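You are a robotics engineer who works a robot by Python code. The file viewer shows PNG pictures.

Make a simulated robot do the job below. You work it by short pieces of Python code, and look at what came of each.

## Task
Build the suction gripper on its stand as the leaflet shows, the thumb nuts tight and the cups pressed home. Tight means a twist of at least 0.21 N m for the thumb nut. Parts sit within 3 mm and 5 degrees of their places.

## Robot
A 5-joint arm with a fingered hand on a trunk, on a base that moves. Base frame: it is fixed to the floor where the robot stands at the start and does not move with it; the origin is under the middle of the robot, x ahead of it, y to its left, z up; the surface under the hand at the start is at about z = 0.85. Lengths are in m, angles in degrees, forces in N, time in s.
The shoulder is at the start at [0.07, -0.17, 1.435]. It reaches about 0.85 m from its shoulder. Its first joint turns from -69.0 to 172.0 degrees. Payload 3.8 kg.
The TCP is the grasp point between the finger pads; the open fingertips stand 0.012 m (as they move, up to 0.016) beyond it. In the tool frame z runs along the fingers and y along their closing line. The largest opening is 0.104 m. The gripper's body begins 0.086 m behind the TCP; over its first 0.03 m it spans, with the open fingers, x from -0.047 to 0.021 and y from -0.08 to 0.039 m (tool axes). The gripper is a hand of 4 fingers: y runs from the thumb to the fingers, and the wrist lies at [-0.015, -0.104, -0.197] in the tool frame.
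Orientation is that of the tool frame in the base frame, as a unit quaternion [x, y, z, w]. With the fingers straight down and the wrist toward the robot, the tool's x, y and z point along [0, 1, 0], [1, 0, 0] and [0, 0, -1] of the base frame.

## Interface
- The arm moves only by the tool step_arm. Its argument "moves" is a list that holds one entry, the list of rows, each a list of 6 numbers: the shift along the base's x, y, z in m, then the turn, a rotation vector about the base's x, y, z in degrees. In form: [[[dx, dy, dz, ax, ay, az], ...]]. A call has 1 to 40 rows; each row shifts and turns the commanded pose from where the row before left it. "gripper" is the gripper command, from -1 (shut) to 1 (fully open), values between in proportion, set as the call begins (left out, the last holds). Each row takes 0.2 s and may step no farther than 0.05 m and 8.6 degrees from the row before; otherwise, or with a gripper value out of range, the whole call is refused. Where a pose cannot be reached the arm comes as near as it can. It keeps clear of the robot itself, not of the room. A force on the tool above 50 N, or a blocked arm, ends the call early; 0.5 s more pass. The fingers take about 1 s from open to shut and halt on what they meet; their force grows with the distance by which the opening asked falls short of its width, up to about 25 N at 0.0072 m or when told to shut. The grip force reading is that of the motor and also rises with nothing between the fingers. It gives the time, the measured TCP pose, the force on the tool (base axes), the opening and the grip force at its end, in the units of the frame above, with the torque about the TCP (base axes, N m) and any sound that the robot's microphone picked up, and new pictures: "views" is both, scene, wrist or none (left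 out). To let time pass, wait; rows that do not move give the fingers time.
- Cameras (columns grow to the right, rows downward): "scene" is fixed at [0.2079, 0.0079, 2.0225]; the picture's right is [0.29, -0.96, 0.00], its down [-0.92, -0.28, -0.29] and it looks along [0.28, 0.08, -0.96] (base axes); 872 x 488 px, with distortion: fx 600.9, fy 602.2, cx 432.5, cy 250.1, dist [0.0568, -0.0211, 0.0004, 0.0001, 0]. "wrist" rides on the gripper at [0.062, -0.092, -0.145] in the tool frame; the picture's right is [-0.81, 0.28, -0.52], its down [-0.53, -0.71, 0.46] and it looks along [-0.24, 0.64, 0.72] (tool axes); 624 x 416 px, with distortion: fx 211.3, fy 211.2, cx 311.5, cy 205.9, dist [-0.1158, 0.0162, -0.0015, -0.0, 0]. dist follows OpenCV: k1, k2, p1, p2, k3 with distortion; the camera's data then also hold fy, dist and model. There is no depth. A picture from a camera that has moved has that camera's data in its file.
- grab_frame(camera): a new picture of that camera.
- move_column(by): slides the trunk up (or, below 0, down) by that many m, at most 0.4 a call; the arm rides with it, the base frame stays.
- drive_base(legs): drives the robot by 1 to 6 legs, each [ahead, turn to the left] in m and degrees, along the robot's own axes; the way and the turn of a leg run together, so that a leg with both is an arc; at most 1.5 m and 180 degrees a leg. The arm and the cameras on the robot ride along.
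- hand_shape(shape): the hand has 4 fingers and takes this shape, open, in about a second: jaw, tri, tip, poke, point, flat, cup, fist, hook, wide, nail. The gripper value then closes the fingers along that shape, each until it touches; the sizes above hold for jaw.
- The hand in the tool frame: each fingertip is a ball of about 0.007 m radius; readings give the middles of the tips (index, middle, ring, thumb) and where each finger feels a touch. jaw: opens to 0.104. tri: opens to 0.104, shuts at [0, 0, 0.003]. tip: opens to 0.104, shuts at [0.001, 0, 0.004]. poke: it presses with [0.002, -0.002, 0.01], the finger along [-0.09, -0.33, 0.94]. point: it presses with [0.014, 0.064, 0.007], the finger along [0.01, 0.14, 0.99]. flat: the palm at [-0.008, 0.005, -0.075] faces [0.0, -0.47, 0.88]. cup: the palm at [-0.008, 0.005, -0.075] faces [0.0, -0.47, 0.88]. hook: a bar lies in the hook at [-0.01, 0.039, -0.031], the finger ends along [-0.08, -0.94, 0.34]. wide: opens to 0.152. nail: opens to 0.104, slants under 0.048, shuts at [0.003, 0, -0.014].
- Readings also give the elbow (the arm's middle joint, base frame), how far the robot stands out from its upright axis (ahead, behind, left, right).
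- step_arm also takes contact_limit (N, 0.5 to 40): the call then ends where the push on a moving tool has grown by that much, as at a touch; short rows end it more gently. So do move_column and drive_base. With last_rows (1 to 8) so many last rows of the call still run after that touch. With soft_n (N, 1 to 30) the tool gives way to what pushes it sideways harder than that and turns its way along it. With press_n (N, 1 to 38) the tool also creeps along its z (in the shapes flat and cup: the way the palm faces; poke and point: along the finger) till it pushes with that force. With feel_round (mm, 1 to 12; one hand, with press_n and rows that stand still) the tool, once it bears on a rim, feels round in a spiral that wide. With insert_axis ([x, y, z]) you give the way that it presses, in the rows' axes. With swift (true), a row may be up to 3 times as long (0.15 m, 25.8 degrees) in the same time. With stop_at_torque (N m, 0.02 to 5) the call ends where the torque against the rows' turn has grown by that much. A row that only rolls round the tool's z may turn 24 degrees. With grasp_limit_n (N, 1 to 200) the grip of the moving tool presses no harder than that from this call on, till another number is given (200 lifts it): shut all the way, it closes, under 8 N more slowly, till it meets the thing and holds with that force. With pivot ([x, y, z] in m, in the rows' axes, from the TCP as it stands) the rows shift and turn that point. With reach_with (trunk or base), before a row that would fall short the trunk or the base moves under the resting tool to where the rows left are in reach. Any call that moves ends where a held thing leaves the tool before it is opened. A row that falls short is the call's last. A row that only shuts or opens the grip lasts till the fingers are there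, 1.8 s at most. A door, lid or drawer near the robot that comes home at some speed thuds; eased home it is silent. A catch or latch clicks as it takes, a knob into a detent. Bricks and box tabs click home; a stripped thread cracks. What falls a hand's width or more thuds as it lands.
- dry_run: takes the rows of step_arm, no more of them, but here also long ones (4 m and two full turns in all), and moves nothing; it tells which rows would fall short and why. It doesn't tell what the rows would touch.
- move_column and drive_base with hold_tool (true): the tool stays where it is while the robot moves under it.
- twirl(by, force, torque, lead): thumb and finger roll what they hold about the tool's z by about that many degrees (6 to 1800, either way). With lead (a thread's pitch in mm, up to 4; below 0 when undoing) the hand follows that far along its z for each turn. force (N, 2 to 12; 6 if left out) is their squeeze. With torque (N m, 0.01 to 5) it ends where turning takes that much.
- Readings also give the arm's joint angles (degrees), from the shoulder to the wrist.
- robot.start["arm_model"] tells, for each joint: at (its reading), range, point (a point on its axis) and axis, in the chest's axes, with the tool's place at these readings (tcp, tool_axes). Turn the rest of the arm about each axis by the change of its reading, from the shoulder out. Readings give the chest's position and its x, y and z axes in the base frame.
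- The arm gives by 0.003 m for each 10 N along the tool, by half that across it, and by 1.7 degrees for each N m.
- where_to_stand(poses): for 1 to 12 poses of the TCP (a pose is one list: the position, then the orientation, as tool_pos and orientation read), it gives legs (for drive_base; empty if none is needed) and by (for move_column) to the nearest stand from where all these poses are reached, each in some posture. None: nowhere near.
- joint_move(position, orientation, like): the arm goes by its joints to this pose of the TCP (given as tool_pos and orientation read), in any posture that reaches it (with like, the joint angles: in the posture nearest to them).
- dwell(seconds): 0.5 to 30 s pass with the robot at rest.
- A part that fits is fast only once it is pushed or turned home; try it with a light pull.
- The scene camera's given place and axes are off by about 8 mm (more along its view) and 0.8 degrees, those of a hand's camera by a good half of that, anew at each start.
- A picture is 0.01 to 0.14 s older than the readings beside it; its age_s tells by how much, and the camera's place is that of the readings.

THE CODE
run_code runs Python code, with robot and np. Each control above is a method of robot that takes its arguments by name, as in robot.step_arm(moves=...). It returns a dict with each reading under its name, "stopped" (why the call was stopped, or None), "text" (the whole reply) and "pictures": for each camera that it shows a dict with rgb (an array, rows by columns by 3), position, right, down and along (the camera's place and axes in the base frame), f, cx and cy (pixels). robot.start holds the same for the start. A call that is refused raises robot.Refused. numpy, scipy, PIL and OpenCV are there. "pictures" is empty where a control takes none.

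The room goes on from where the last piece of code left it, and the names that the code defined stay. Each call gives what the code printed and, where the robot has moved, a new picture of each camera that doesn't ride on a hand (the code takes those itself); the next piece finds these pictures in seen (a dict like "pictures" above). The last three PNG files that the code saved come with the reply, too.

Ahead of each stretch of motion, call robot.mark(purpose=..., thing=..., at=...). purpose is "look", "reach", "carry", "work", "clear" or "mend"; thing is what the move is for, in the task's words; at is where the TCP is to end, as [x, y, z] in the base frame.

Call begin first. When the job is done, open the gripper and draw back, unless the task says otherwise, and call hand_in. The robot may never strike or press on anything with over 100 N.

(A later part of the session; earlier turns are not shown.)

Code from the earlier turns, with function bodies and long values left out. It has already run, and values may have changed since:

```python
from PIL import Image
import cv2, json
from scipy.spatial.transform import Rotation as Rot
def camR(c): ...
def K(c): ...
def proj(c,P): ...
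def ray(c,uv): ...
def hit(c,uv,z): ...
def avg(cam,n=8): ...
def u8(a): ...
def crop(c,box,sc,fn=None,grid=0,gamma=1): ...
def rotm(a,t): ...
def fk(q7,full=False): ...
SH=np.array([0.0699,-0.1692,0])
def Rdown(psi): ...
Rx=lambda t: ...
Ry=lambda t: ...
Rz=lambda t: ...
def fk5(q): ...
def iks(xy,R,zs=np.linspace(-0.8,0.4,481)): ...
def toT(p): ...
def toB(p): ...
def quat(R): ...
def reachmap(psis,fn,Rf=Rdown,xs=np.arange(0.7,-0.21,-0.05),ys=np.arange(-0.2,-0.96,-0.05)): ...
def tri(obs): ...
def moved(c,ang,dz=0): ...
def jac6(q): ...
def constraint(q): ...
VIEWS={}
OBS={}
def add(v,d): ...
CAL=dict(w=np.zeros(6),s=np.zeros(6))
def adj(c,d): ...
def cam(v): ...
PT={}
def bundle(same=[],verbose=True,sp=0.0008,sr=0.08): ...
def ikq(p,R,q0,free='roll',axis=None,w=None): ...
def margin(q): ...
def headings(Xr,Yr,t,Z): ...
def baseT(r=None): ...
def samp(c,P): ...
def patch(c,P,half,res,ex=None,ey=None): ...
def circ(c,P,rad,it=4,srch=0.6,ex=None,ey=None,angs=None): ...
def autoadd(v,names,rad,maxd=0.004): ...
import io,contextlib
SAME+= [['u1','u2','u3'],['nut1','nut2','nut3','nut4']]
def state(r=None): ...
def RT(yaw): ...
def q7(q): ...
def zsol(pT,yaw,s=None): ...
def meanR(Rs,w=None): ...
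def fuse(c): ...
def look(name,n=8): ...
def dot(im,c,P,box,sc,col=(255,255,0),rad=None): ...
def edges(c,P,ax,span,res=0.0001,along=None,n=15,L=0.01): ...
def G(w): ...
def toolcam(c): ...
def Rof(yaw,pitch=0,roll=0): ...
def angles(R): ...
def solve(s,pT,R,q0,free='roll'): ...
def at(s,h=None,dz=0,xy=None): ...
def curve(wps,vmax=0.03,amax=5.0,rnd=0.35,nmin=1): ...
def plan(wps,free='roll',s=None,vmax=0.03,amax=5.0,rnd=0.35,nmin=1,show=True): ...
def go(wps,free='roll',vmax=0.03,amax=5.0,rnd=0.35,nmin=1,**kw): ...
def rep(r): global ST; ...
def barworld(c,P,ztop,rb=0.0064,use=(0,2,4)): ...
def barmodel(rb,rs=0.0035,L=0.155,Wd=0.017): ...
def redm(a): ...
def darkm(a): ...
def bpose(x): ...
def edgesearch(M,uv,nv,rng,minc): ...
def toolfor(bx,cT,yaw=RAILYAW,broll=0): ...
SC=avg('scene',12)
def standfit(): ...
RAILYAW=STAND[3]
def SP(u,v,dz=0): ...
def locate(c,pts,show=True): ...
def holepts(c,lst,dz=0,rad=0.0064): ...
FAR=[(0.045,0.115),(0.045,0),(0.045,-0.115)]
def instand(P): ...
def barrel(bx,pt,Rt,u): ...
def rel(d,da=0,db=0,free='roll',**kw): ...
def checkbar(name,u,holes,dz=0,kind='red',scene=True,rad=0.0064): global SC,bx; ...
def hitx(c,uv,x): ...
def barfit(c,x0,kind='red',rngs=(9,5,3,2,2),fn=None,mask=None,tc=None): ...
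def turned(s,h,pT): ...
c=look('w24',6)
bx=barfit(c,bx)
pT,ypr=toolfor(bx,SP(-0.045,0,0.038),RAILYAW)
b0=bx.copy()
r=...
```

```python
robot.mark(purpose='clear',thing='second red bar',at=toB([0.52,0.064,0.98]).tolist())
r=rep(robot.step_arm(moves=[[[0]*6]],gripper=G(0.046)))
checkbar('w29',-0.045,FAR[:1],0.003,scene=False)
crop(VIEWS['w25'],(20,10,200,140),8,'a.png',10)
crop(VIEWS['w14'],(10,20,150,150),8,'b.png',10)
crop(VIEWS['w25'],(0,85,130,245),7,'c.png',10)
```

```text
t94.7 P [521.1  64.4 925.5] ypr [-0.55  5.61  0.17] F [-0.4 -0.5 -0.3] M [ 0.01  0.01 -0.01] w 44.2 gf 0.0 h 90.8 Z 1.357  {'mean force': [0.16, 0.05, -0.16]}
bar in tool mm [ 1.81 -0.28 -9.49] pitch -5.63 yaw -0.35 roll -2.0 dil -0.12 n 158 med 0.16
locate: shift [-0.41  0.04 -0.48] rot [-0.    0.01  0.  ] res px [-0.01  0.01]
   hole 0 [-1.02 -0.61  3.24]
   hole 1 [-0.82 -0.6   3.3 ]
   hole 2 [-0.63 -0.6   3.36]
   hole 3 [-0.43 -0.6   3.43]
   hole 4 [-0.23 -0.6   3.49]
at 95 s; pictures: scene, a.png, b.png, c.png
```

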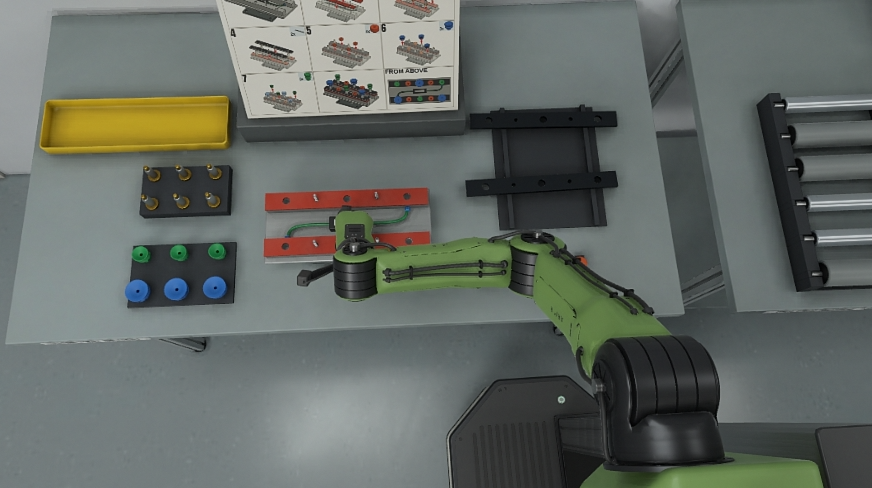

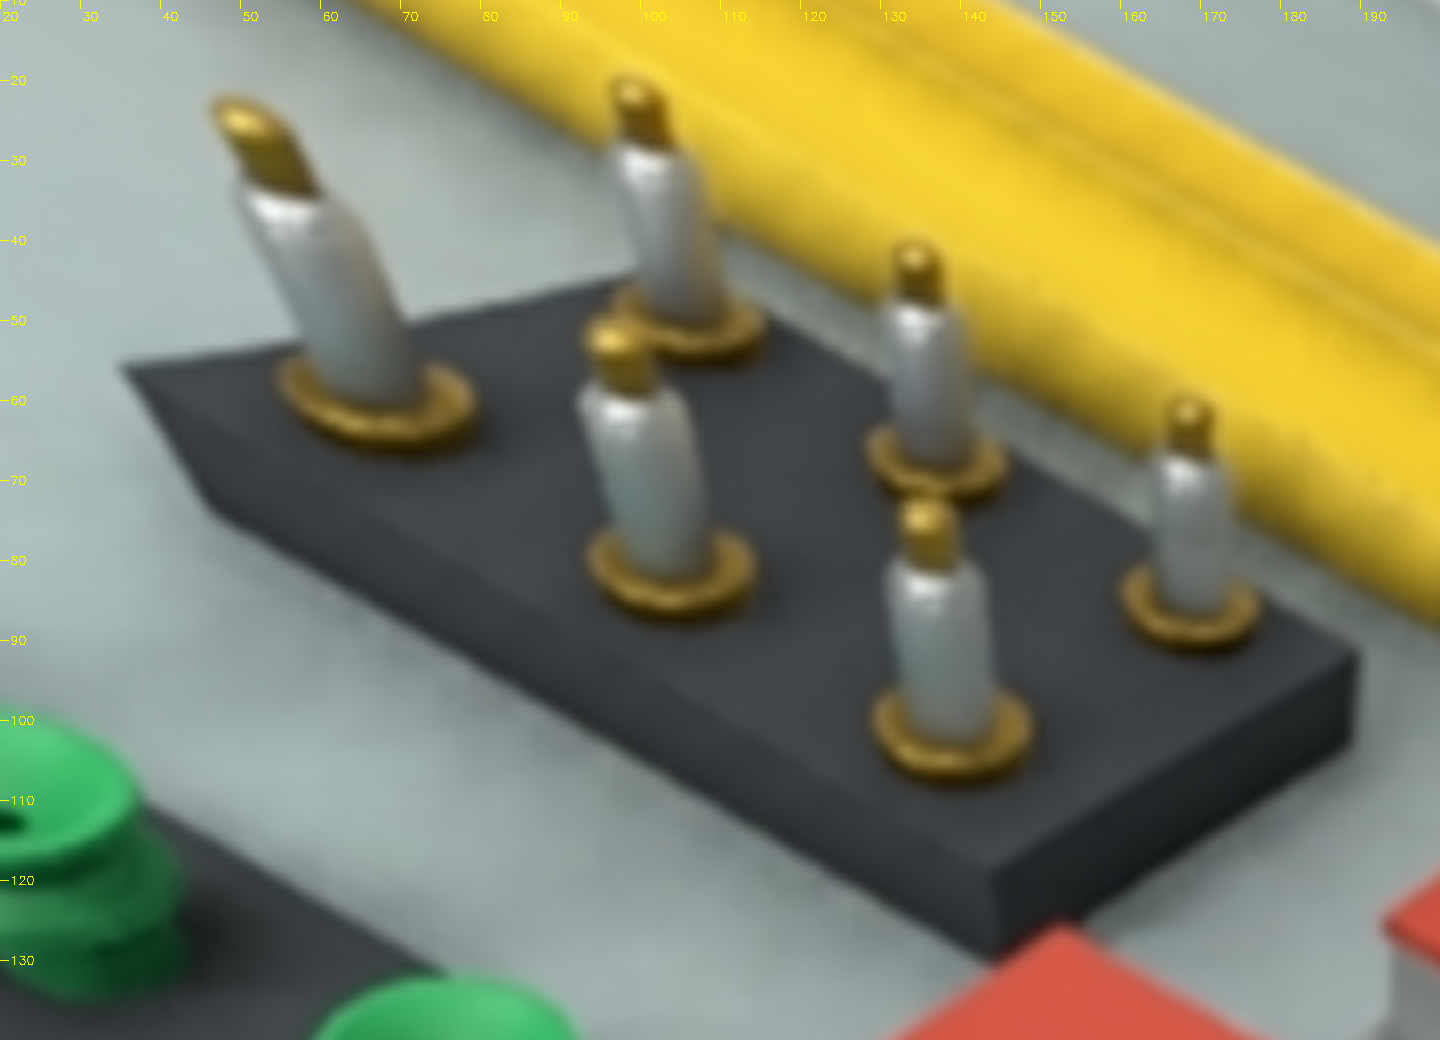

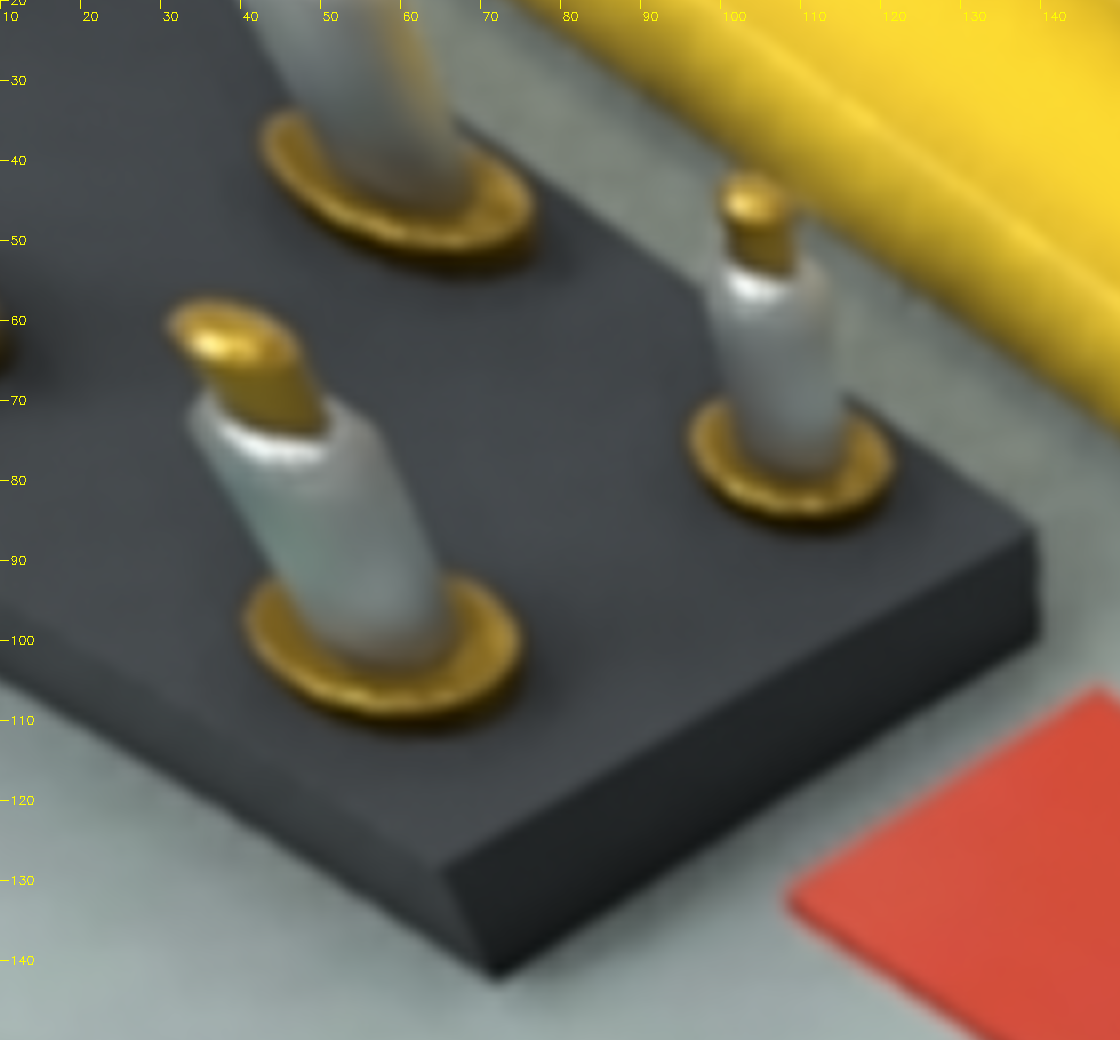

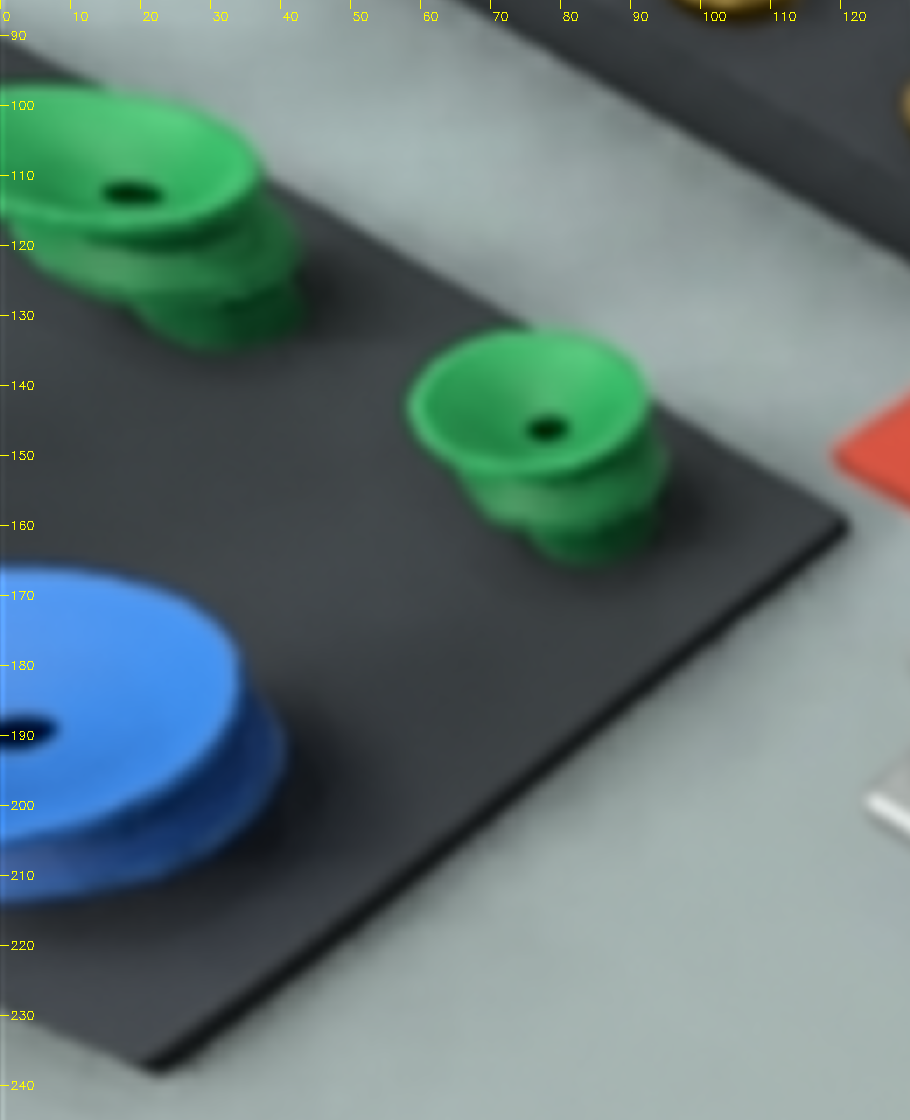

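```python
add('w25',dict(blkNR=(143.9,118.6),blkFR=(189.6,91.3),blkNL=(34.8,56),blkNRb=(143.7,130.4),g2=(18.7,112.6),g3=(78.2,146.2),cupTrayFR=(120.6,159.3),leafBL=(245.5,65.5)))
add('w14',dict(blkNRb=(72,142.8),blkNR=(65.3,128.6))); add('w1',dict(blkNRb=(116.5,164.3)))
c=VIEWS['w25']
for k,(u,v) in zip(('rFL','rFC'),FAR[:2]):
    PT[k]=toB(SP(u,v,0.003))
    for vv in('w25','w14'):
        if vv=='w25': OBS.setdefault(k,{})[vv]=proj(cam(vv),circ(cam(vv),PT[k],0.0065)[0])
    OBS[k]['S']=proj(cam(SC),circ(cam(SC),PT[k],0.0065)[0]) if k=='rFL' else None
    if OBS[k]['S'] is None: del OBS[k]
for k in('sNLt','sNCt','sNRt','sFLt','sFCt','sFRt'): pass
def brass(c):
    o=dict(c); a=c['rgb']; o['rgb']=np.repeat((a[...,0]-a[...,2])[...,None],3,2); return o
keys,sd=bundle(SAME,sp=0.001,sr=0.06)
STAND,e=standfit(); print(STAND,e.round(2)); RAILYAW=STAND[3]
for k in ['blkNR','blkNRb','blkFR','blkNL','sNLt','sNCt','sNRt','sFLt','sFCt','sFRt','g1','g2','g3','u1','u2','u3','cupTrayFR','rFL']: print(k,(toT(PT[k])*1e3).round(1))
def vcam(v):
    c=VIEWS[v] if isinstance(v,str) else v
    return adj(c,CAL['w']+c.get('dv',0)) if c['f']<400 else cam(c)
def rings(c,P,prof,box,sc,ax=None,col=(255,0,255),im=None,gamma=1):
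    im=crop(c,box,sc,gamma=gamma) if im is None else im
    ax=np.array([0,0,1.]) if ax is None else ax; e1=np.cross(ax,[0.3,1,0]); e1/=np.linalg.norm(e1); e2=np.cross(ax,e1); t=np.linspace(0,2*np.pi,40)
    for r_,z in prof:
        pts=proj(c,P+ax*z*1e-3+r_*1e-3*(np.cos(t)[:,None]*e1+np.sin(t)[:,None]*e2))
        for u,v in pts: cv2.circle(im,(int((u-box[0])*sc*16),int((v-box[1])*sc*16)),16,col,-1,cv2.LINE_AA,4)
    return im
STEM=[(13,0),(13,3),(7,3),(7,33),(4,36),(4,46)]
P=PT['sNRt'].copy(); P[2]=PT['blkNR'][2]
a=rings(vcam('w14'),P,STEM,(20,50,90,120),10); b=rings(vcam('w25'),P,STEM,(105,55,175,125),10)
Image.fromarray(np.hstack([a,b])).save('a.png')
```

```text
S rms 0.17 [('r2cFL', [0.0, -0.8]), ('tFR', [-0.2, -0.7])]
w0 rms 0.17 []
w1 rms 0.19 [('blkNR', [-0.9, 0.1])]
w13 rms 0.04 []
w14 rms 0.19 []
w2 rms 0.17 []
w25 rms 0.35 [('cupTrayFR', [1.0, 0.1]), ('blkNRb', [0.8, 0.6])]
w3 rms 0.08 []
w4 rms 0.08 []
w [ 4.6104  4.6045 -0.5049] [-0.2397 -0.0895 -0.2964] sd [1.8849 1.6367 2.1944] [0.0857 0.0813 0.0868]
s [3.5155 6.5721 1.3228] [ 1.0551 -0.8028 -0.2292]
[ 0.566   0.0654  0.9318 -0.404 ] [-0.07 -0.11 -0.13 -0.02 -0.09  0.16  0.08 -0.3   0.12  0.03  0.08  0.24]
blkNR [619.1 311.  873.3]
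blkNRb [619.  312.5 850. ]
blkFR [717.9 310.3 873.4]
blkNL [619.5 480.3 873.1]
sNLt [638.3 454.2 917.6]
sNCt [638.2 395.1 917.7]
sNRt [637.6 334.8 917.6]
sFLt [698.1 454.1 917.5]
sFCt [697.7 394.6 917.6]
sFRt [697.5 334.4 917.6]
g1 [534.8 468.2 878.3]
g2 [534.5 395.9 878.5]
g3 [534.  323.7 878.5]
u1 [462.9 468.6 879.2]
u2 [462.4 396.4 879.2]
u3 [461.9 324.3 879.2]
cupTrayFR [559.6 295.1 854.2]
rFL [612.3 179.6 935. ]
at 95 s; pictures: a.png
```

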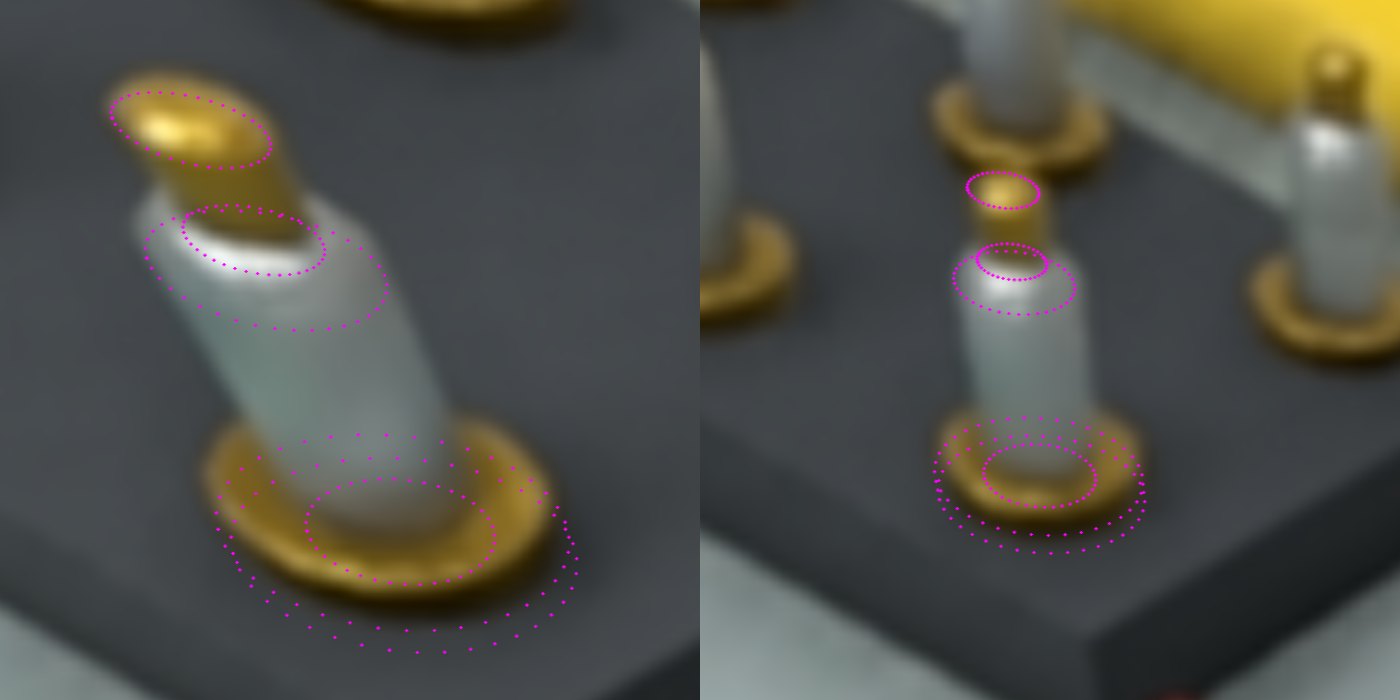

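```python
def yawsol(p,q0=None):
    """upright hand at chest-frame point p, elbow-down posture; returns q, psi"""
    az=np.degrees(np.arctan2(p[1]-SH[1],p[0]-SH[0]))
    q0=[5,np.clip(-az*0.8,-20,40),85,-60,-az*1.3] if q0 is None else q0
    q,a,e=ikq(np.array(p),Rdown(az*1.2),q0,'yaw')
    if e>0.05: return None,None
    R=fk5(q)[1]; return q,np.degrees(np.arctan2(R[1,1],R[0,1]))
for zr in(-0.36,-0.43,-0.50):
    print('z_rel',zr); ys=np.arange(0.1,-0.71,-0.1); print('     '+''.join('%9.1f'%y for y in ys))
    for x in np.arange(0.75,0.24,-0.1):
        o=''
        for y in ys:
            q,psi=yawsol([x,y,zr]); o+='%9s'%('' if q is None or margin(q)<0 else '%d/%d'%(psi,margin(q)))
        print('%.2f '%x+o)
```

```text
z_rel -0.36
           0.1      0.0     -0.1     -0.2     -0.3     -0.4     -0.5     -0.6     -0.7
0.75              17/11     6/18    -5/26   -17/34                                    
0.65      38/0     24/8     8/17    -7/27   -24/34   -38/37   -49/46                  
0.55               31/4    11/15    -9/23   -30/22   -51/22   -68/24   -77/35         
0.45                       13/13   -11/13   -37/14    -67/7   -100/1   -116/9  -105/33
0.35                                         -43/1                             -151/14
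0.25                                                                             171/2
z_rel -0.43
           0.1      0.0     -0.1     -0.2     -0.3     -0.4     -0.5     -0.6     -0.7
0.75                        6/16    -5/23                                             
0.65      36/1     23/9     8/17    -7/27   -22/36   -36/43   -46/35                  
0.55               28/5    10/16    -8/28   -27/36   -46/36   -63/38   -72/44         
0.45               34/0    11/14    -9/22   -31/26   -57/25   -88/18  -107/23   -97/30
0.35                        11/8     -9/7   -32/11   -75/13                    -141/24
0.25                                                                                  
z_rel -0.5
           0.1      0.0     -0.1     -0.2     -0.3     -0.4     -0.5     -0.6     -0.7
0.75                                                                                  
0.65      32/3    21/10     7/18    -6/26   -20/35   -33/41                           
0.55               25/7     8/17    -7/28   -23/38   -40/46   -56/53   -63/22         
0.45               28/2     9/15    -8/29   -26/37   -47/43   -73/38   -91/42         
0.35                        8/12    -7/20   -24/23   -50/31            -168/8  -123/20
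0.25                         4/7    -3/12    -7/17            -52/11    -51/6
at 95 s; pictures: none, as the robot has not moved
```

```python
def score(Xr,Yr,h,Z,pts):
    m=[]
    for p in pts:
        q,psi=yawsol(Rz(-h)@(np.array(p)-[Xr,Yr,Z]))
        if q is None: return -99,None
        m.append((margin(q),psi+h))
    m=np.array(m); return m[:,0].min(),m
ptsS=[(0.698,0.455,0.897),(0.698,0.455,0.96),(0.638,0.455,0.897),(0.638,0.335,0.99),(0.521,-0.05,1.01),(0.611,-0.05,0.957),(0.521,0.18,1.01),(0.611,-0.05,1.01)]
res=[]
for Xr in(0.05,0.1):
  for Yr in(0.1,0.2,0.3,0.4):
    for h in(10,20,30,40,50):
      for Z in(1.385,1.42):
        sc_,m=score(Xr,Yr,h,Z,ptsS); res.append((sc_,Xr,Yr,h,Z,m))
res.sort(key=lambda t:-t[0])
for t in res[:12]: print(round(t[0]),t[1:5],t[5][:,1].round(0))
```

```text
6 (0.05, 0.3, 10, 1.42) [ 34.  37.  39.  25. -71. -48.  -0. -55.]
5 (0.1, 0.2, 20, 1.42) [ 45.  47.  51.  38. -58. -42.  18. -55.]
-1 (0.1, 0.1, 30, 1.385) [ 50.  52.  57.  46. -34. -34.  33. -48.]
-2 (0.05, 0.3, 10, 1.385) [ 36.  38.  41.  26. -79. -53.  -1. -59.]
-3 (0.1, 0.3, 10, 1.42) [ 39.  41.  43.  28. -87. -53.   2. -63.]
-4 (0.1, 0.2, 10, 1.385) [ 49.  53.  58.  48. -37. -30.  25. -35.]
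-6 (0.05, 0.2, 20, 1.385) [ 41.  43.  47.  34. -69. -48.  14. -57.]
-13 (0.1, 0.2, 20, 1.385) [ 46.  48.  53.  39. -77. -51.  18. -63.]
-27 (0.05, 0.4, 20, 1.42) [  18.   18.   21.   -1.  167. -140.  -41. -156.]
-29 (0.05, 0.4, 20, 1.385) [  18.   17.   21.   -2.  156. -151.  -49.  196.]
Traceback (most recent call last):
  File "code61", line 17, in <module>
    for t in res[:12]: print(round(t[0]),t[1:5],t[5][:,1].round(0))
                                                ~~~~^^^^^
TypeError: 'NoneType' object is not subscriptable
at 95 s; pictures: none, as the robot has not moved
```

```python
def search(pts,Xs,Ys,hs,Zs,n=10):
    res=[]
    for Xr in Xs:
      for Yr in Ys:
        for h in hs:
          for Z in Zs:
            sc_,m=score(Xr,Yr,h,Z,pts)
            if m is not None: res.append((sc_,Xr,Yr,h,Z,m))
    res.sort(key=lambda t:-t[0])
    for t in res[:n]: print(round(t[0]),t[1:5],'yaw',t[5][:,1].round(0),'mg',t[5][:,0].round(0))
search(ptsS,(0.02,0.06,0.1),(0.25,0.3,0.35,0.4),(-5,3,10,17),(1.40,1.44))
```

```text
8 (0.02, 0.4, 3, 1.4) yaw [ 25.  27.  29.  13. -77. -53. -17. -58.] mg [10.  9.  8. 17. 15. 43. 25. 32.]
7 (0.06, 0.4, 3, 1.44) yaw [ 26.  28.  29.  13. -82. -55. -16. -61.] mg [ 9.  8.  7. 17. 16. 46. 24. 33.]
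6 (0.06, 0.3, 10, 1.44) yaw [ 34.  37.  39.  25. -68. -46.   1. -54.] mg [ 8.  7.  6. 13. 14. 40. 20. 27.]
5 (0.06, 0.4, 3, 1.4) yaw [ 27.  30.  31.  14. -90. -60. -18. -65.] mg [ 9.  7.  6. 16.  5. 36. 18. 25.]
4 (0.1, 0.4, 3, 1.44) yaw [  28.   31.   31.   14. -101.  -61.  -16.  -69.] mg [ 8.  6.  6. 16.  4. 40. 17. 27.]
4 (0.1, 0.3, 10, 1.44) yaw [ 38.  41.  42.  27. -77. -49.   2. -59.] mg [ 7.  5.  4. 12.  7. 37. 14. 21.]
4 (0.06, 0.35, 3, 1.44) yaw [ 31.  35.  36.  22. -64. -46.  -5. -51.] mg [ 6.  5.  4. 11. 22. 45. 23. 33.]
2 (0.06, 0.35, 3, 1.4) yaw [ 33.  36.  38.  23. -71. -50.  -6. -55.] mg [ 5.  4.  2. 11. 11. 36. 18. 25.]
2 (0.1, 0.35, 3, 1.44) yaw [ 35.  38.  39.  23. -72. -50.  -5. -56.] mg [ 5.  3.  2. 10. 16. 41. 16. 28.]
1 (0.1, 0.25, 10, 1.44) yaw [ 43.  46.  49.  36. -47. -36.  13. -43.] mg [ 4.  2.  1.  7. 19. 40. 15. 26.]
at 95 s; pictures: none, as the robot has not moved
```

```python
search(ptsS,(0.0,0.03),(0.34,0.38,0.42,0.46),(0,5,10,15),(1.40,1.43),6)
print('bin',toT(hit(cam('w2'),(148,18),0.0)),'wall corner',toT(hit(cam('w2'),(234,30),0.0)),'door foot',toT(hit(cam('w1'),(142,46),0.0)))
print('table corner',toT(hit(cam('S'),(7,344),0.85)),'leg',toT(hit(cam('S'),(198,348),0.0)),'pic corners',toT(hit(cam('S'),(0,487),0.0)),toT(hit(cam('S'),(0,487),1.0)))
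```

```text
15 (0.0, 0.46, 5, 1.4) yaw [ 16.  17.  18.   1. -92. -61. -33. -65.] mg [16. 16. 15. 26. 16. 50. 24. 39.]
14 (0.03, 0.46, 5, 1.43) yaw [  17.   18.   19.    1. -102.  -64.  -32.  -70.] mg [16. 15. 14. 25. 14. 50. 28. 38.]
12 (0.0, 0.42, 5, 1.4) yaw [ 21.  22.  24.   7. -83. -57. -24. -61.] mg [13. 13. 12. 22. 15. 46. 25. 35.]
12 (0.0, 0.46, 10, 1.43) yaw [  13.   14.   15.   -3. -116.  -67.  -38.  -74.] mg [21. 21. 20. 31. 12. 44. 26. 39.]
12 (0.0, 0.46, 15, 1.43) yaw [  11.   11.   13.   -8. -152.  -79.  -49.  -88.] mg [25. 26. 24. 37. 12. 41. 20. 34.]
11 (0.03, 0.42, 5, 1.43) yaw [ 22.  23.  24.   8. -90. -59. -22. -64.] mg [13. 12. 11. 21. 14. 47. 27. 35.]
bin [0.1947 2.656  0.    ] wall corner [1.1261 3.1707 0.    ] door foot [1.1127 2.2228 0.    ]
table corner [0.3801 0.7115 0.85  ] leg [0.4682 0.6692 0.    ] pic corners [0.0826 1.2331 0.    ] [0.1371 0.5902 1.    ]
at 95 s; pictures: none, as the robot has not moved
```

```python
r=rep(robot.move_column(by=0.063))
robot.mark(purpose='reach',thing='first stem',at=toB([0.638,0.335,0.90]).tolist())
r=rep(robot.hand_shape(shape='tri')); print(r['fingertips'])
def jointrows(q1,s=None,n=None,vq=7.0):
    """rows along the straight joint path"""
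    s=s or state(); q0=s['q']; D=np.array([q0+(q1-q0)*t for t in np.linspace(0,1,101)]); F=[fk5(q) for q in D]
    ds=[max(np.linalg.norm(F[i+1][0]-F[i][0])/0.04,np.degrees(Rot.from_matrix(F[i+1][1]@F[i][1].T).magnitude())/vq) for i in range(100)]; S=np.r_[0,np.cumsum(ds)]
    n=int(np.ceil(S[-1]))+2; v=np.minimum(1,np.minimum(np.arange(1,n+1),np.arange(n,0,-1))/2.5); t=np.interp(np.cumsum(v)/v.sum()*S[-1],S,np.linspace(0,1,101))
    rows=[]; pp,RR=s['p'],s['R']; P=[]
    for tt in t:
        p,R,_,_=fk5(q0+(q1-q0)*tt); p=s['cp']+s['C']@p; R=s['C']@R
        rows.append(np.r_[p-pp,Rot.from_matrix(R@RR.T).as_rotvec(degrees=True)].tolist()); pp,RR=p,R; P.append(toT(p))
    return rows,np.array(P)
s=state(); q1,psi=yawsol(Rz(-4)@(np.array([0.62,0.335,1.0])-[0.02,0.41,s['cp'][2]])); print(q1,psi)
rows,P=jointrows(q1); print(P[::3].round(3),len(rows)); print(robot.dry_run(moves=[rows])['text'][:200])
```

```text
t96.0 P [520.8  63.6 987.7] ypr [-0.65  5.53  0.14] F [-0.8  0.4 -1.1] M [-0.02 -0.   -0.01] w 44.2 gf 0.1 h 90.8 Z 1.419  
t96.9 P [521.4  64.4 987.4] ypr [-0.61  5.55  0.14] F [ 0.9 -0.  -0.3] M [-0.03 -0.01  0.  ] w 95.3 gf 0.0 h 90.8 Z 1.418  
[[0.007, 0.0578, 0.0039], [-0.0091, 0.0531, 0.0032], [-0.0254, -0.0064, -0.0551], [0.0009, -0.0589, 0.0021]]
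[ 21.047   -4.1081  92.205  -76.4718  -6.3784] 6.579194750054919
[[0.512 0.068 0.984]
 [0.448 0.094 0.964]
 [0.377 0.123 0.955]
 [0.306 0.152 0.957]
 [0.235 0.182 0.972]
 [0.17  0.209 0.996]] 17
every row is in reach
fingertips at the last pose, as now bent (base frame): [[0.048, 0.301, 0.998], [0.063, 0.308, 0.997], [0.106, 0.26, 1.056], [0.108, 0.202, 0.999]]
at 97 s; pictures: scene
```

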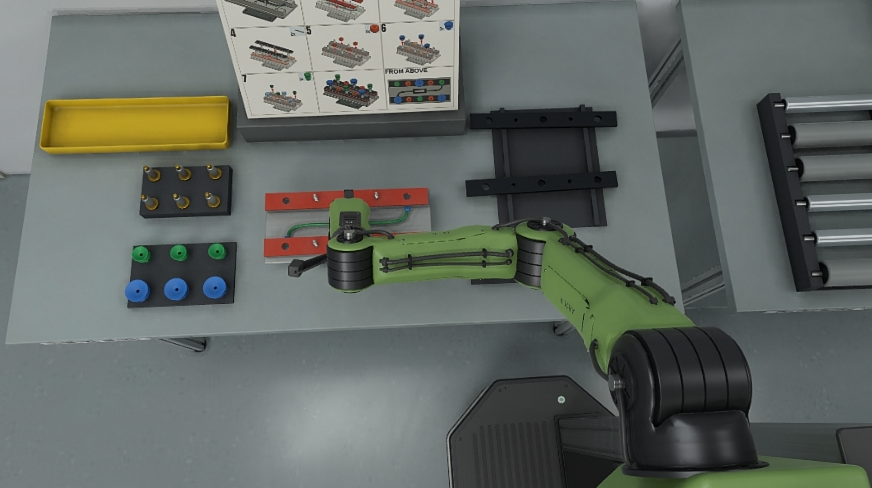

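```python
P1=toT(s['cp']+s['C']@fk5(q1)[0]); print(P1)
rows,e=plan([[0.44,0.10,1.0,0,0],list(P1)+[0,0]],'yaw',vmax=0.03)
A=np.array(rows); print(np.linalg.norm(A[:,3:],axis=1).round(1))
def subdiv(wps,free,vmax=0.035,lim=8.0,rnd=0.35,s=None,nmin=1):
    """like plan, but timed so that the hand's own turning stays within the row limit"""
    s=s or state(); fine,e=plan(wps,free,s,vmax=0.006,amax=1.5,rnd=rnd,show=False,nmin=4)
    A=np.array(fine); Ps=s['p']+np.vstack([np.zeros(3),np.cumsum(A[:,:3],0)]); Rs=[s['R']]
    for a in A: Rs.append(Rot.from_rotvec(a[3:],degrees=True).as_matrix()@Rs[-1])
    from scipy.spatial.transform import Slerp
    S=np.r_[0,np.cumsum(np.maximum(np.linalg.norm(A[:,:3],axis=1)/vmax,np.linalg.norm(A[:,3:],axis=1)/lim)+1e-9)]
    n=max(nmin,int(np.ceil(S[-1]))+(2 if S[-1]>1.5 else (1 if S[-1]>0.4 else 0)))
    v=np.minimum(1,np.minimum(np.arange(1,n+1),np.arange(n,0,-1))/2.5); t=np.minimum(np.cumsum(v)/v.sum()*S[-1],S[-1]); t=np.r_[0,t]
    Pn=np.array([np.interp(t,S,Ps[:,k]) for k in range(3)]).T; Rn=Slerp(S,Rot.from_matrix(np.array(Rs)))(t)
    rows=np.c_[np.diff(Pn,axis=0),(Rn[1:]*Rn[:-1].inv()).as_rotvec(degrees=True)]
    return rows.tolist(),e
def go(wps,free='roll',vmax=0.035,amax=7.5,rnd=0.35,nmin=1,**kw):
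    rows,e=subdiv(wps,free,vmax,amax,rnd,nmin=nmin)
    r=robot.step_arm(moves=[rows],**kw); return rep(r)
r=go([[0.44,0.10,1.0,0,0],list(P1)+[0,0]],'yaw',gripper=G(0.032)); print(r['fingertips'])
s=state(); cp=toT(s['cp']); d=np.array([0.02,0.41])-cp[:2]; hd=np.degrees(np.arctan2(d[1],d[0])); h2=2*hd-s['h']
r=rep(robot.drive_base(legs=[[float(np.linalg.norm(d)),h2-s['h']],[0,4-h2]])); print(toT(state()['cp']))
c=look('w30',10); crop(c,(0,0,624,416),2,'a.png',50)
```

```text
[0.1607 0.2129 1.    ]
plan 16 rows, end ypr [97.41  0.    0.  ] q [ 21.  -4.  92. -76.  -6.] margin 18 max step 0.027 11.2
[ 5.1  9.7 11.2  9.9  8.2  6.8  6.3  5.9  5.6  5.3  5.1  4.9  4.7  4.5  3.5  1.7]
t100.8 P [ 159.2  213.3 1000.9] ypr [97.48 -0.05 -0.07] F [0.5 0.2 0.6] M [ 0.01 -0.03  0.02] w 32.0 gf 0.1 h 90.8 Z 1.419  
[[0.0092, 0.0229, 0.0046], [-0.0093, 0.0227, 0.0042], [-0.0254, -0.0064, -0.0551], [-0.0002, -0.0237, 0.0028]]
t108.7 P [ 623.2  347.1 1000.1] ypr [11.07 -0.05 -0.09] F [-0.7 -0.2 -0.1] M [-0.03  0.04 -0.02] w 32.0 gf 0.2 h 4.4 Z 1.418  
[0.0222 0.4166 1.4183]
at 109 s; pictures: scene, a.png
```

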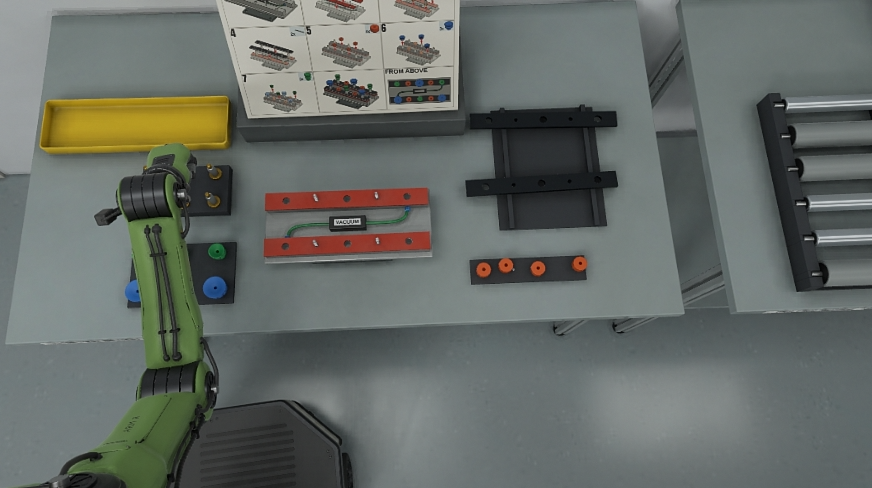

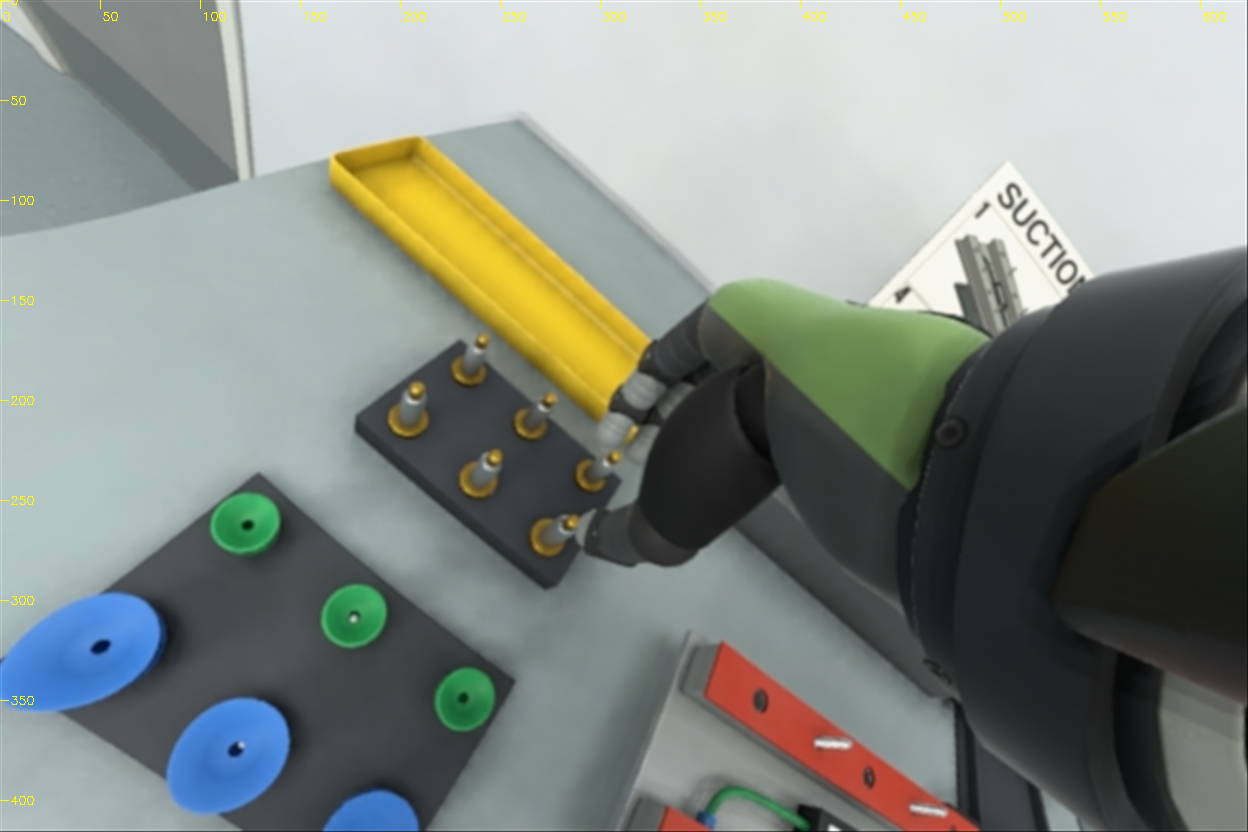

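```python
autoadd('w30',['g1','g2','g3','u1','u2'],0.0028,0.006)
add('w30',dict(cupTrayFR=(257.4,340.8)))
OBS['rFL']['w30']=proj(cam('w30'),circ(cam('w30'),PT['rFL'],0.0065)[0])
with contextlib.redirect_stdout(io.StringIO()) as o: keys,sd=bundle(SAME,sp=0.001,sr=0.06)
print(o.getvalue()[-420:]); print(toT(camR(VIEWS['w30']).T@VIEWS['w30']['dv'][:3])*1e3)
STAND,e=standfit(); print(STAND); RAILYAW=STAND[3]
def awayangs(c,P,gap=55):
    d=toT(P-c['position']); a=np.degrees(np.arctan2(d[1],d[0])); return a+np.arange(gap,361-gap,7.)
STN=['NR','FR','NC','FC','NL','FL']; STP={}
for k in STN:
    P0=PT['s'+k+'t'].copy(); P0[2]=0.8775; obs=[]; o=[]
    for v in('w30','w25','w14','w1','S'):
        c=vcam(v); uv=proj(c,P0)
        if not(15<uv[0]<600 and 15<uv[1]<400): continue
        P,r_,e=circ(brass(c),P0,0.012,srch=0.25,angs=awayangs(c,P0)); obs.append((c,proj(c,P))); o.append((v,(toT(P)[:2]*1e3).round(1).tolist(),round(r_*1e3,1),round(e,2)))
    print(k,o); P,e=tri(obs[:2]+obs[-1:]); print('    ',(toT(P)*1e3).round(1),e); STP[k]=toT(P)
crop(VIEWS['w30'],(170,155,340,300),8,'a.png',10)
```

```text
w30 g1 [ 0.75 -1.09] dia 4.98 e 0.05 True
w30 g2 [-0.59 -1.44] dia 3.16 e 0.08 True
w30 g3 [ 0.47 -0.74] dia 5.09 e 0.04 True
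w30 u1 [ 0.68 -1.42] dia 5.29 e 0.06 True
w30 u2 [ 0.44 -0.98] dia 5.09 e 0.07 True
[0.0, -0.8]), ('tFR', [-0.2, -0.7])]
w0 rms 0.17 []
w1 rms 0.20 [('blkNR', [-0.9, 0.1])]
w13 rms 0.05 []
w14 rms 0.20 []
w2 rms 0.18 [('g1', [0.4, -0.7])]
w25 rms 0.32 [('cupTrayFR', [0.8, 0.2]), ('blkNRb', [0.8, 0.5])]
w3 rms 0.09 []
w30 rms 0.17 []
w4 rms 0.08 []
w [ 4.5991  4.3997 -0.5206] [-0.2162 -0.1008 -0.2886] sd [1.8869 1.6201 2.1927] [0.0755 0.0759 0.0721]
s [2.6794 6.5085 1.968 ] [ 1.0527 -0.8444 -0.2416]

[-0.0836  0.4966  0.4365]
[ 0.5661  0.0653  0.9319 -0.4196]
NR [('w30', [639.0, 334.8], np.float64(12.4), np.float64(0.17)), ('w25', [638.1, 334.4], np.float64(12.0), np.float64(0.3)), ('w14', [639.2, 337.2], np.float64(12.3), np.float64(0.22)), ('w1', [637.4, 334.6], np.float64(12.4), np.float64(0.17)), ('S', [638.9, 335.5], np.float64(12.4), np.float64(0.2))]
     [638.9 335.1 877.2] [0.0004, 0.0004, 0.0005]
FR [('w30', [698.9, 334.5], np.float64(12.2), np.float64(0.19)), ('w25', [698.2, 334.3], np.float64(12.0), np.float64(0.43)), ('w14', [699.7, 336.8], np.float64(12.4), np.float64(0.22)), ('w1', [697.6, 333.8], np.float64(12.5), np.float64(0.17)), ('S', [698.8, 334.7], np.float64(12.4), np.float64(0.21))]
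     [698.8 334.6 877.3] [0.0002, 0.0003, 0.0001]
NC [('w30', [639.4, 395.2], np.float64(12.2), np.float64(0.16)), ('w25', [638.4, 394.7], np.float64(12.1), np.float64(0.41)), ('w1', [637.9, 394.6], np.float64(12.3), np.float64(0.41)), ('S', [639.1, 395.3], np.float64(12.4), np.float64(0.17))]
     [639.2 395.3 877.1] [0.0003, 0.0003, 0.0001]
FC [('w30', [699.3, 394.7], np.float64(12.1), np.float64(0.2)), ('w25', [698.7, 394.1], np.float64(12.1), np.float64(0.5)), ('w14', [700.1, 397.1], np.float64(12.4), np.float64(0.3)), ('w1', [697.9, 393.6], np.float64(12.2), np.float64(0.27)), ('S', [699.2, 395.1], np.float64(12.4), np.float64(0.14))]
     [699.5 394.9 877.1] [0.0002, 0.0002, 0.0003]
NL [('w30', [639.6, 455.4], np.float64(12.2), np.float64(0.15)), ('w25', [638.9, 454.9], np.float64(12.1), np.float64(0.54)), ('w1', [638.5, 453.1], np.float64(12.2), np.float64(0.56)), ('S', [639.6, 455.6], np.float64(12.3), np.float64(0.22))]
     [639.6 455.7 877. ] [0.0003, 0.0003, 0.0002]
FL [('w30', [699.5, 454.9], np.float64(12.1), np.float64(0.16)), ('w25', [698.5, 454.4], np.float64(13.0), np.float64(0.64)), ('w1', [698.8, 453.0], np.float64(12.8), np.float64(0.29)), ('S', [699.2, 454.7], np.float64(12.2), np.float64(0.15))]
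     [699.4 455.  877.1] [0.0003, 0.0003, 0.0001]
at 109 s; pictures: a.png
```

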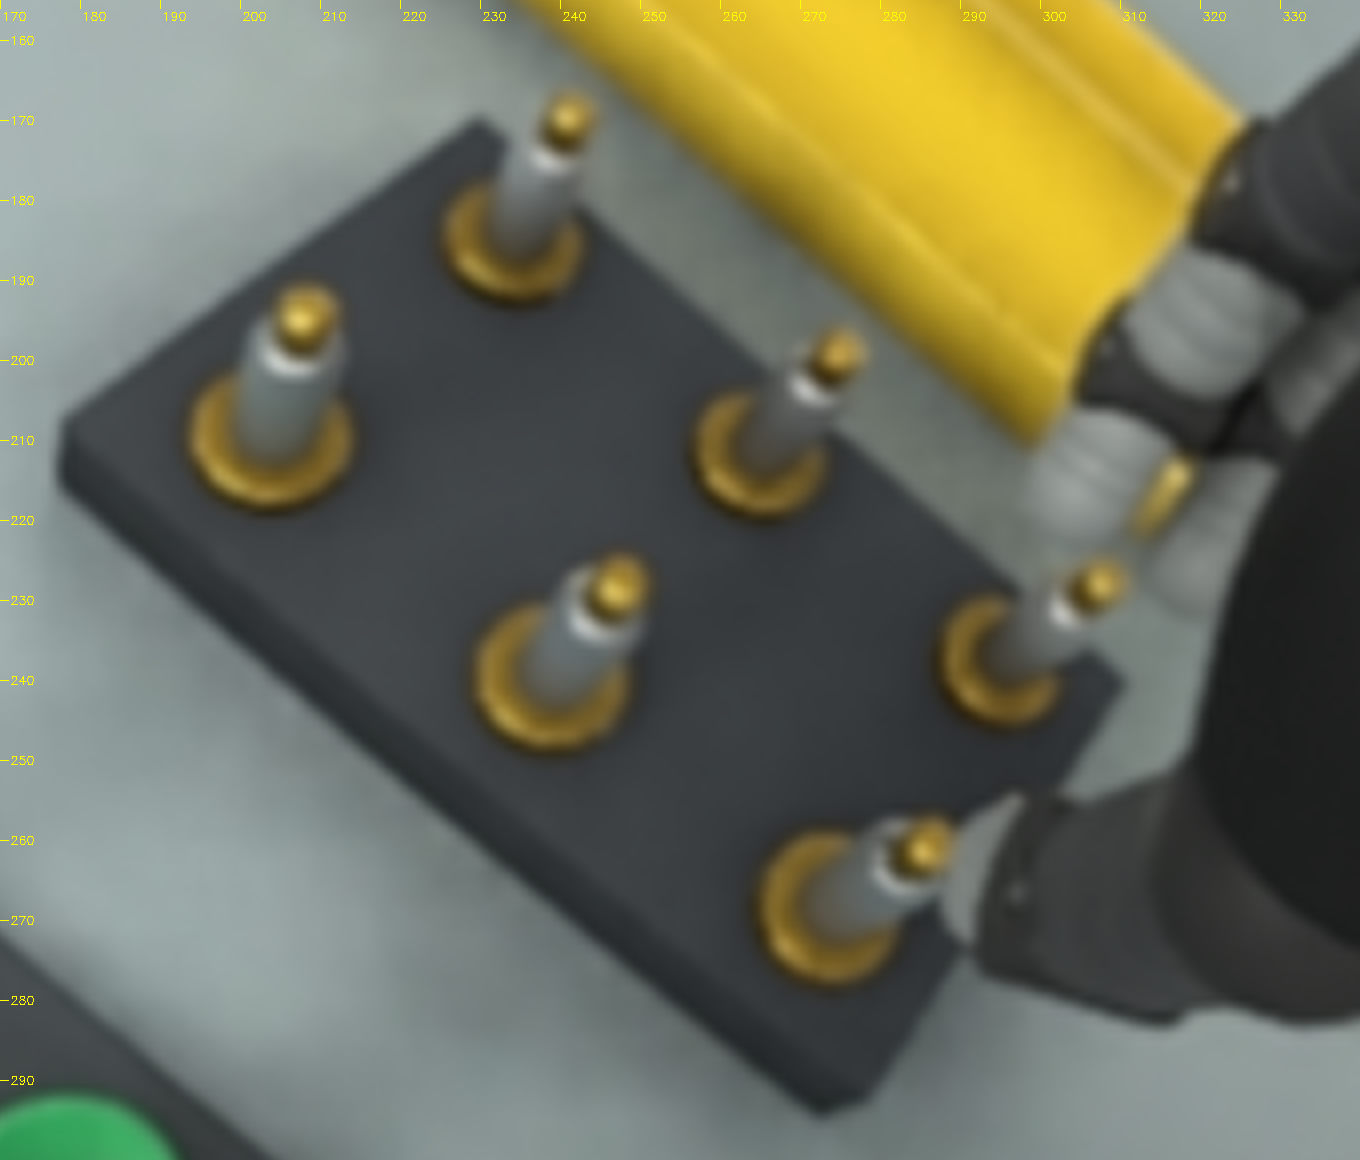

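```python
def yawat(pT,s=None):
    s=s or state(); q,psi=yawsol(s['C'].T@(toB(pT)-s['cp'])); return psi+s['h']
def tcpfor(pT,off,s=None):
    """bench TCP (upright hand) that puts the tool point off (mm) at pT"""
    p=np.array(pT,float)
    for i in range(3): p=np.array(pT)-toT(RT(yawat(p,s))@np.array(off)*1e-3)
    return p
def flange(c,P0,rad=0.0122,angs=None,ax=None):
    cc=cam(c); P,r_,e=circ(brass(cc),toB(P0),rad,srch=0.25,angs=awayangs(cc,toB(P0)) if angs is None else angs); return toT(P),r_,e
k='NR'; Pg=tcpfor([STP[k][0],STP[k][1],0.900],[0,1.2,3.8]); print(Pg,yawat(Pg))
r=go([[Pg[0],Pg[1],0.965],[Pg[0],Pg[1],0.930]],'yaw',gripper=G(0.027)); print(r['fingertips'])
c=look('w31',6); F,r_,e=flange(c,STP[k]); print((F-STP[k])*1e3,r_,e,'in tool',c['tR'].T@(toB(F)-c['tp'])*1e3)
crop(c,(220,160,380,310),7,'a.png',20)
```

```text
[0.6377 0.3349 0.9038] 8.158539337395746
t110.2 P [637.4 334.4 930. ] ypr [8.28 0.02 0.19] F [-0.1  0.3  0.8] M [-0.02 -0.02  0.  ] w 27.7 gf 0.1 h 4.5 Z 1.419  
[[0.0091, 0.0201, 0.0033], [-0.0088, 0.0198, 0.004], [-0.0254, -0.0064, -0.0551], [-0.0006, -0.0209, 0.0036]]
[ 0.136  -1.2891  0.    ] 0.012043053678947131 0.11354598417093874 in tool [-0.7404  2.0434 52.784 ]
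at 110 s; pictures: scene, a.png
```

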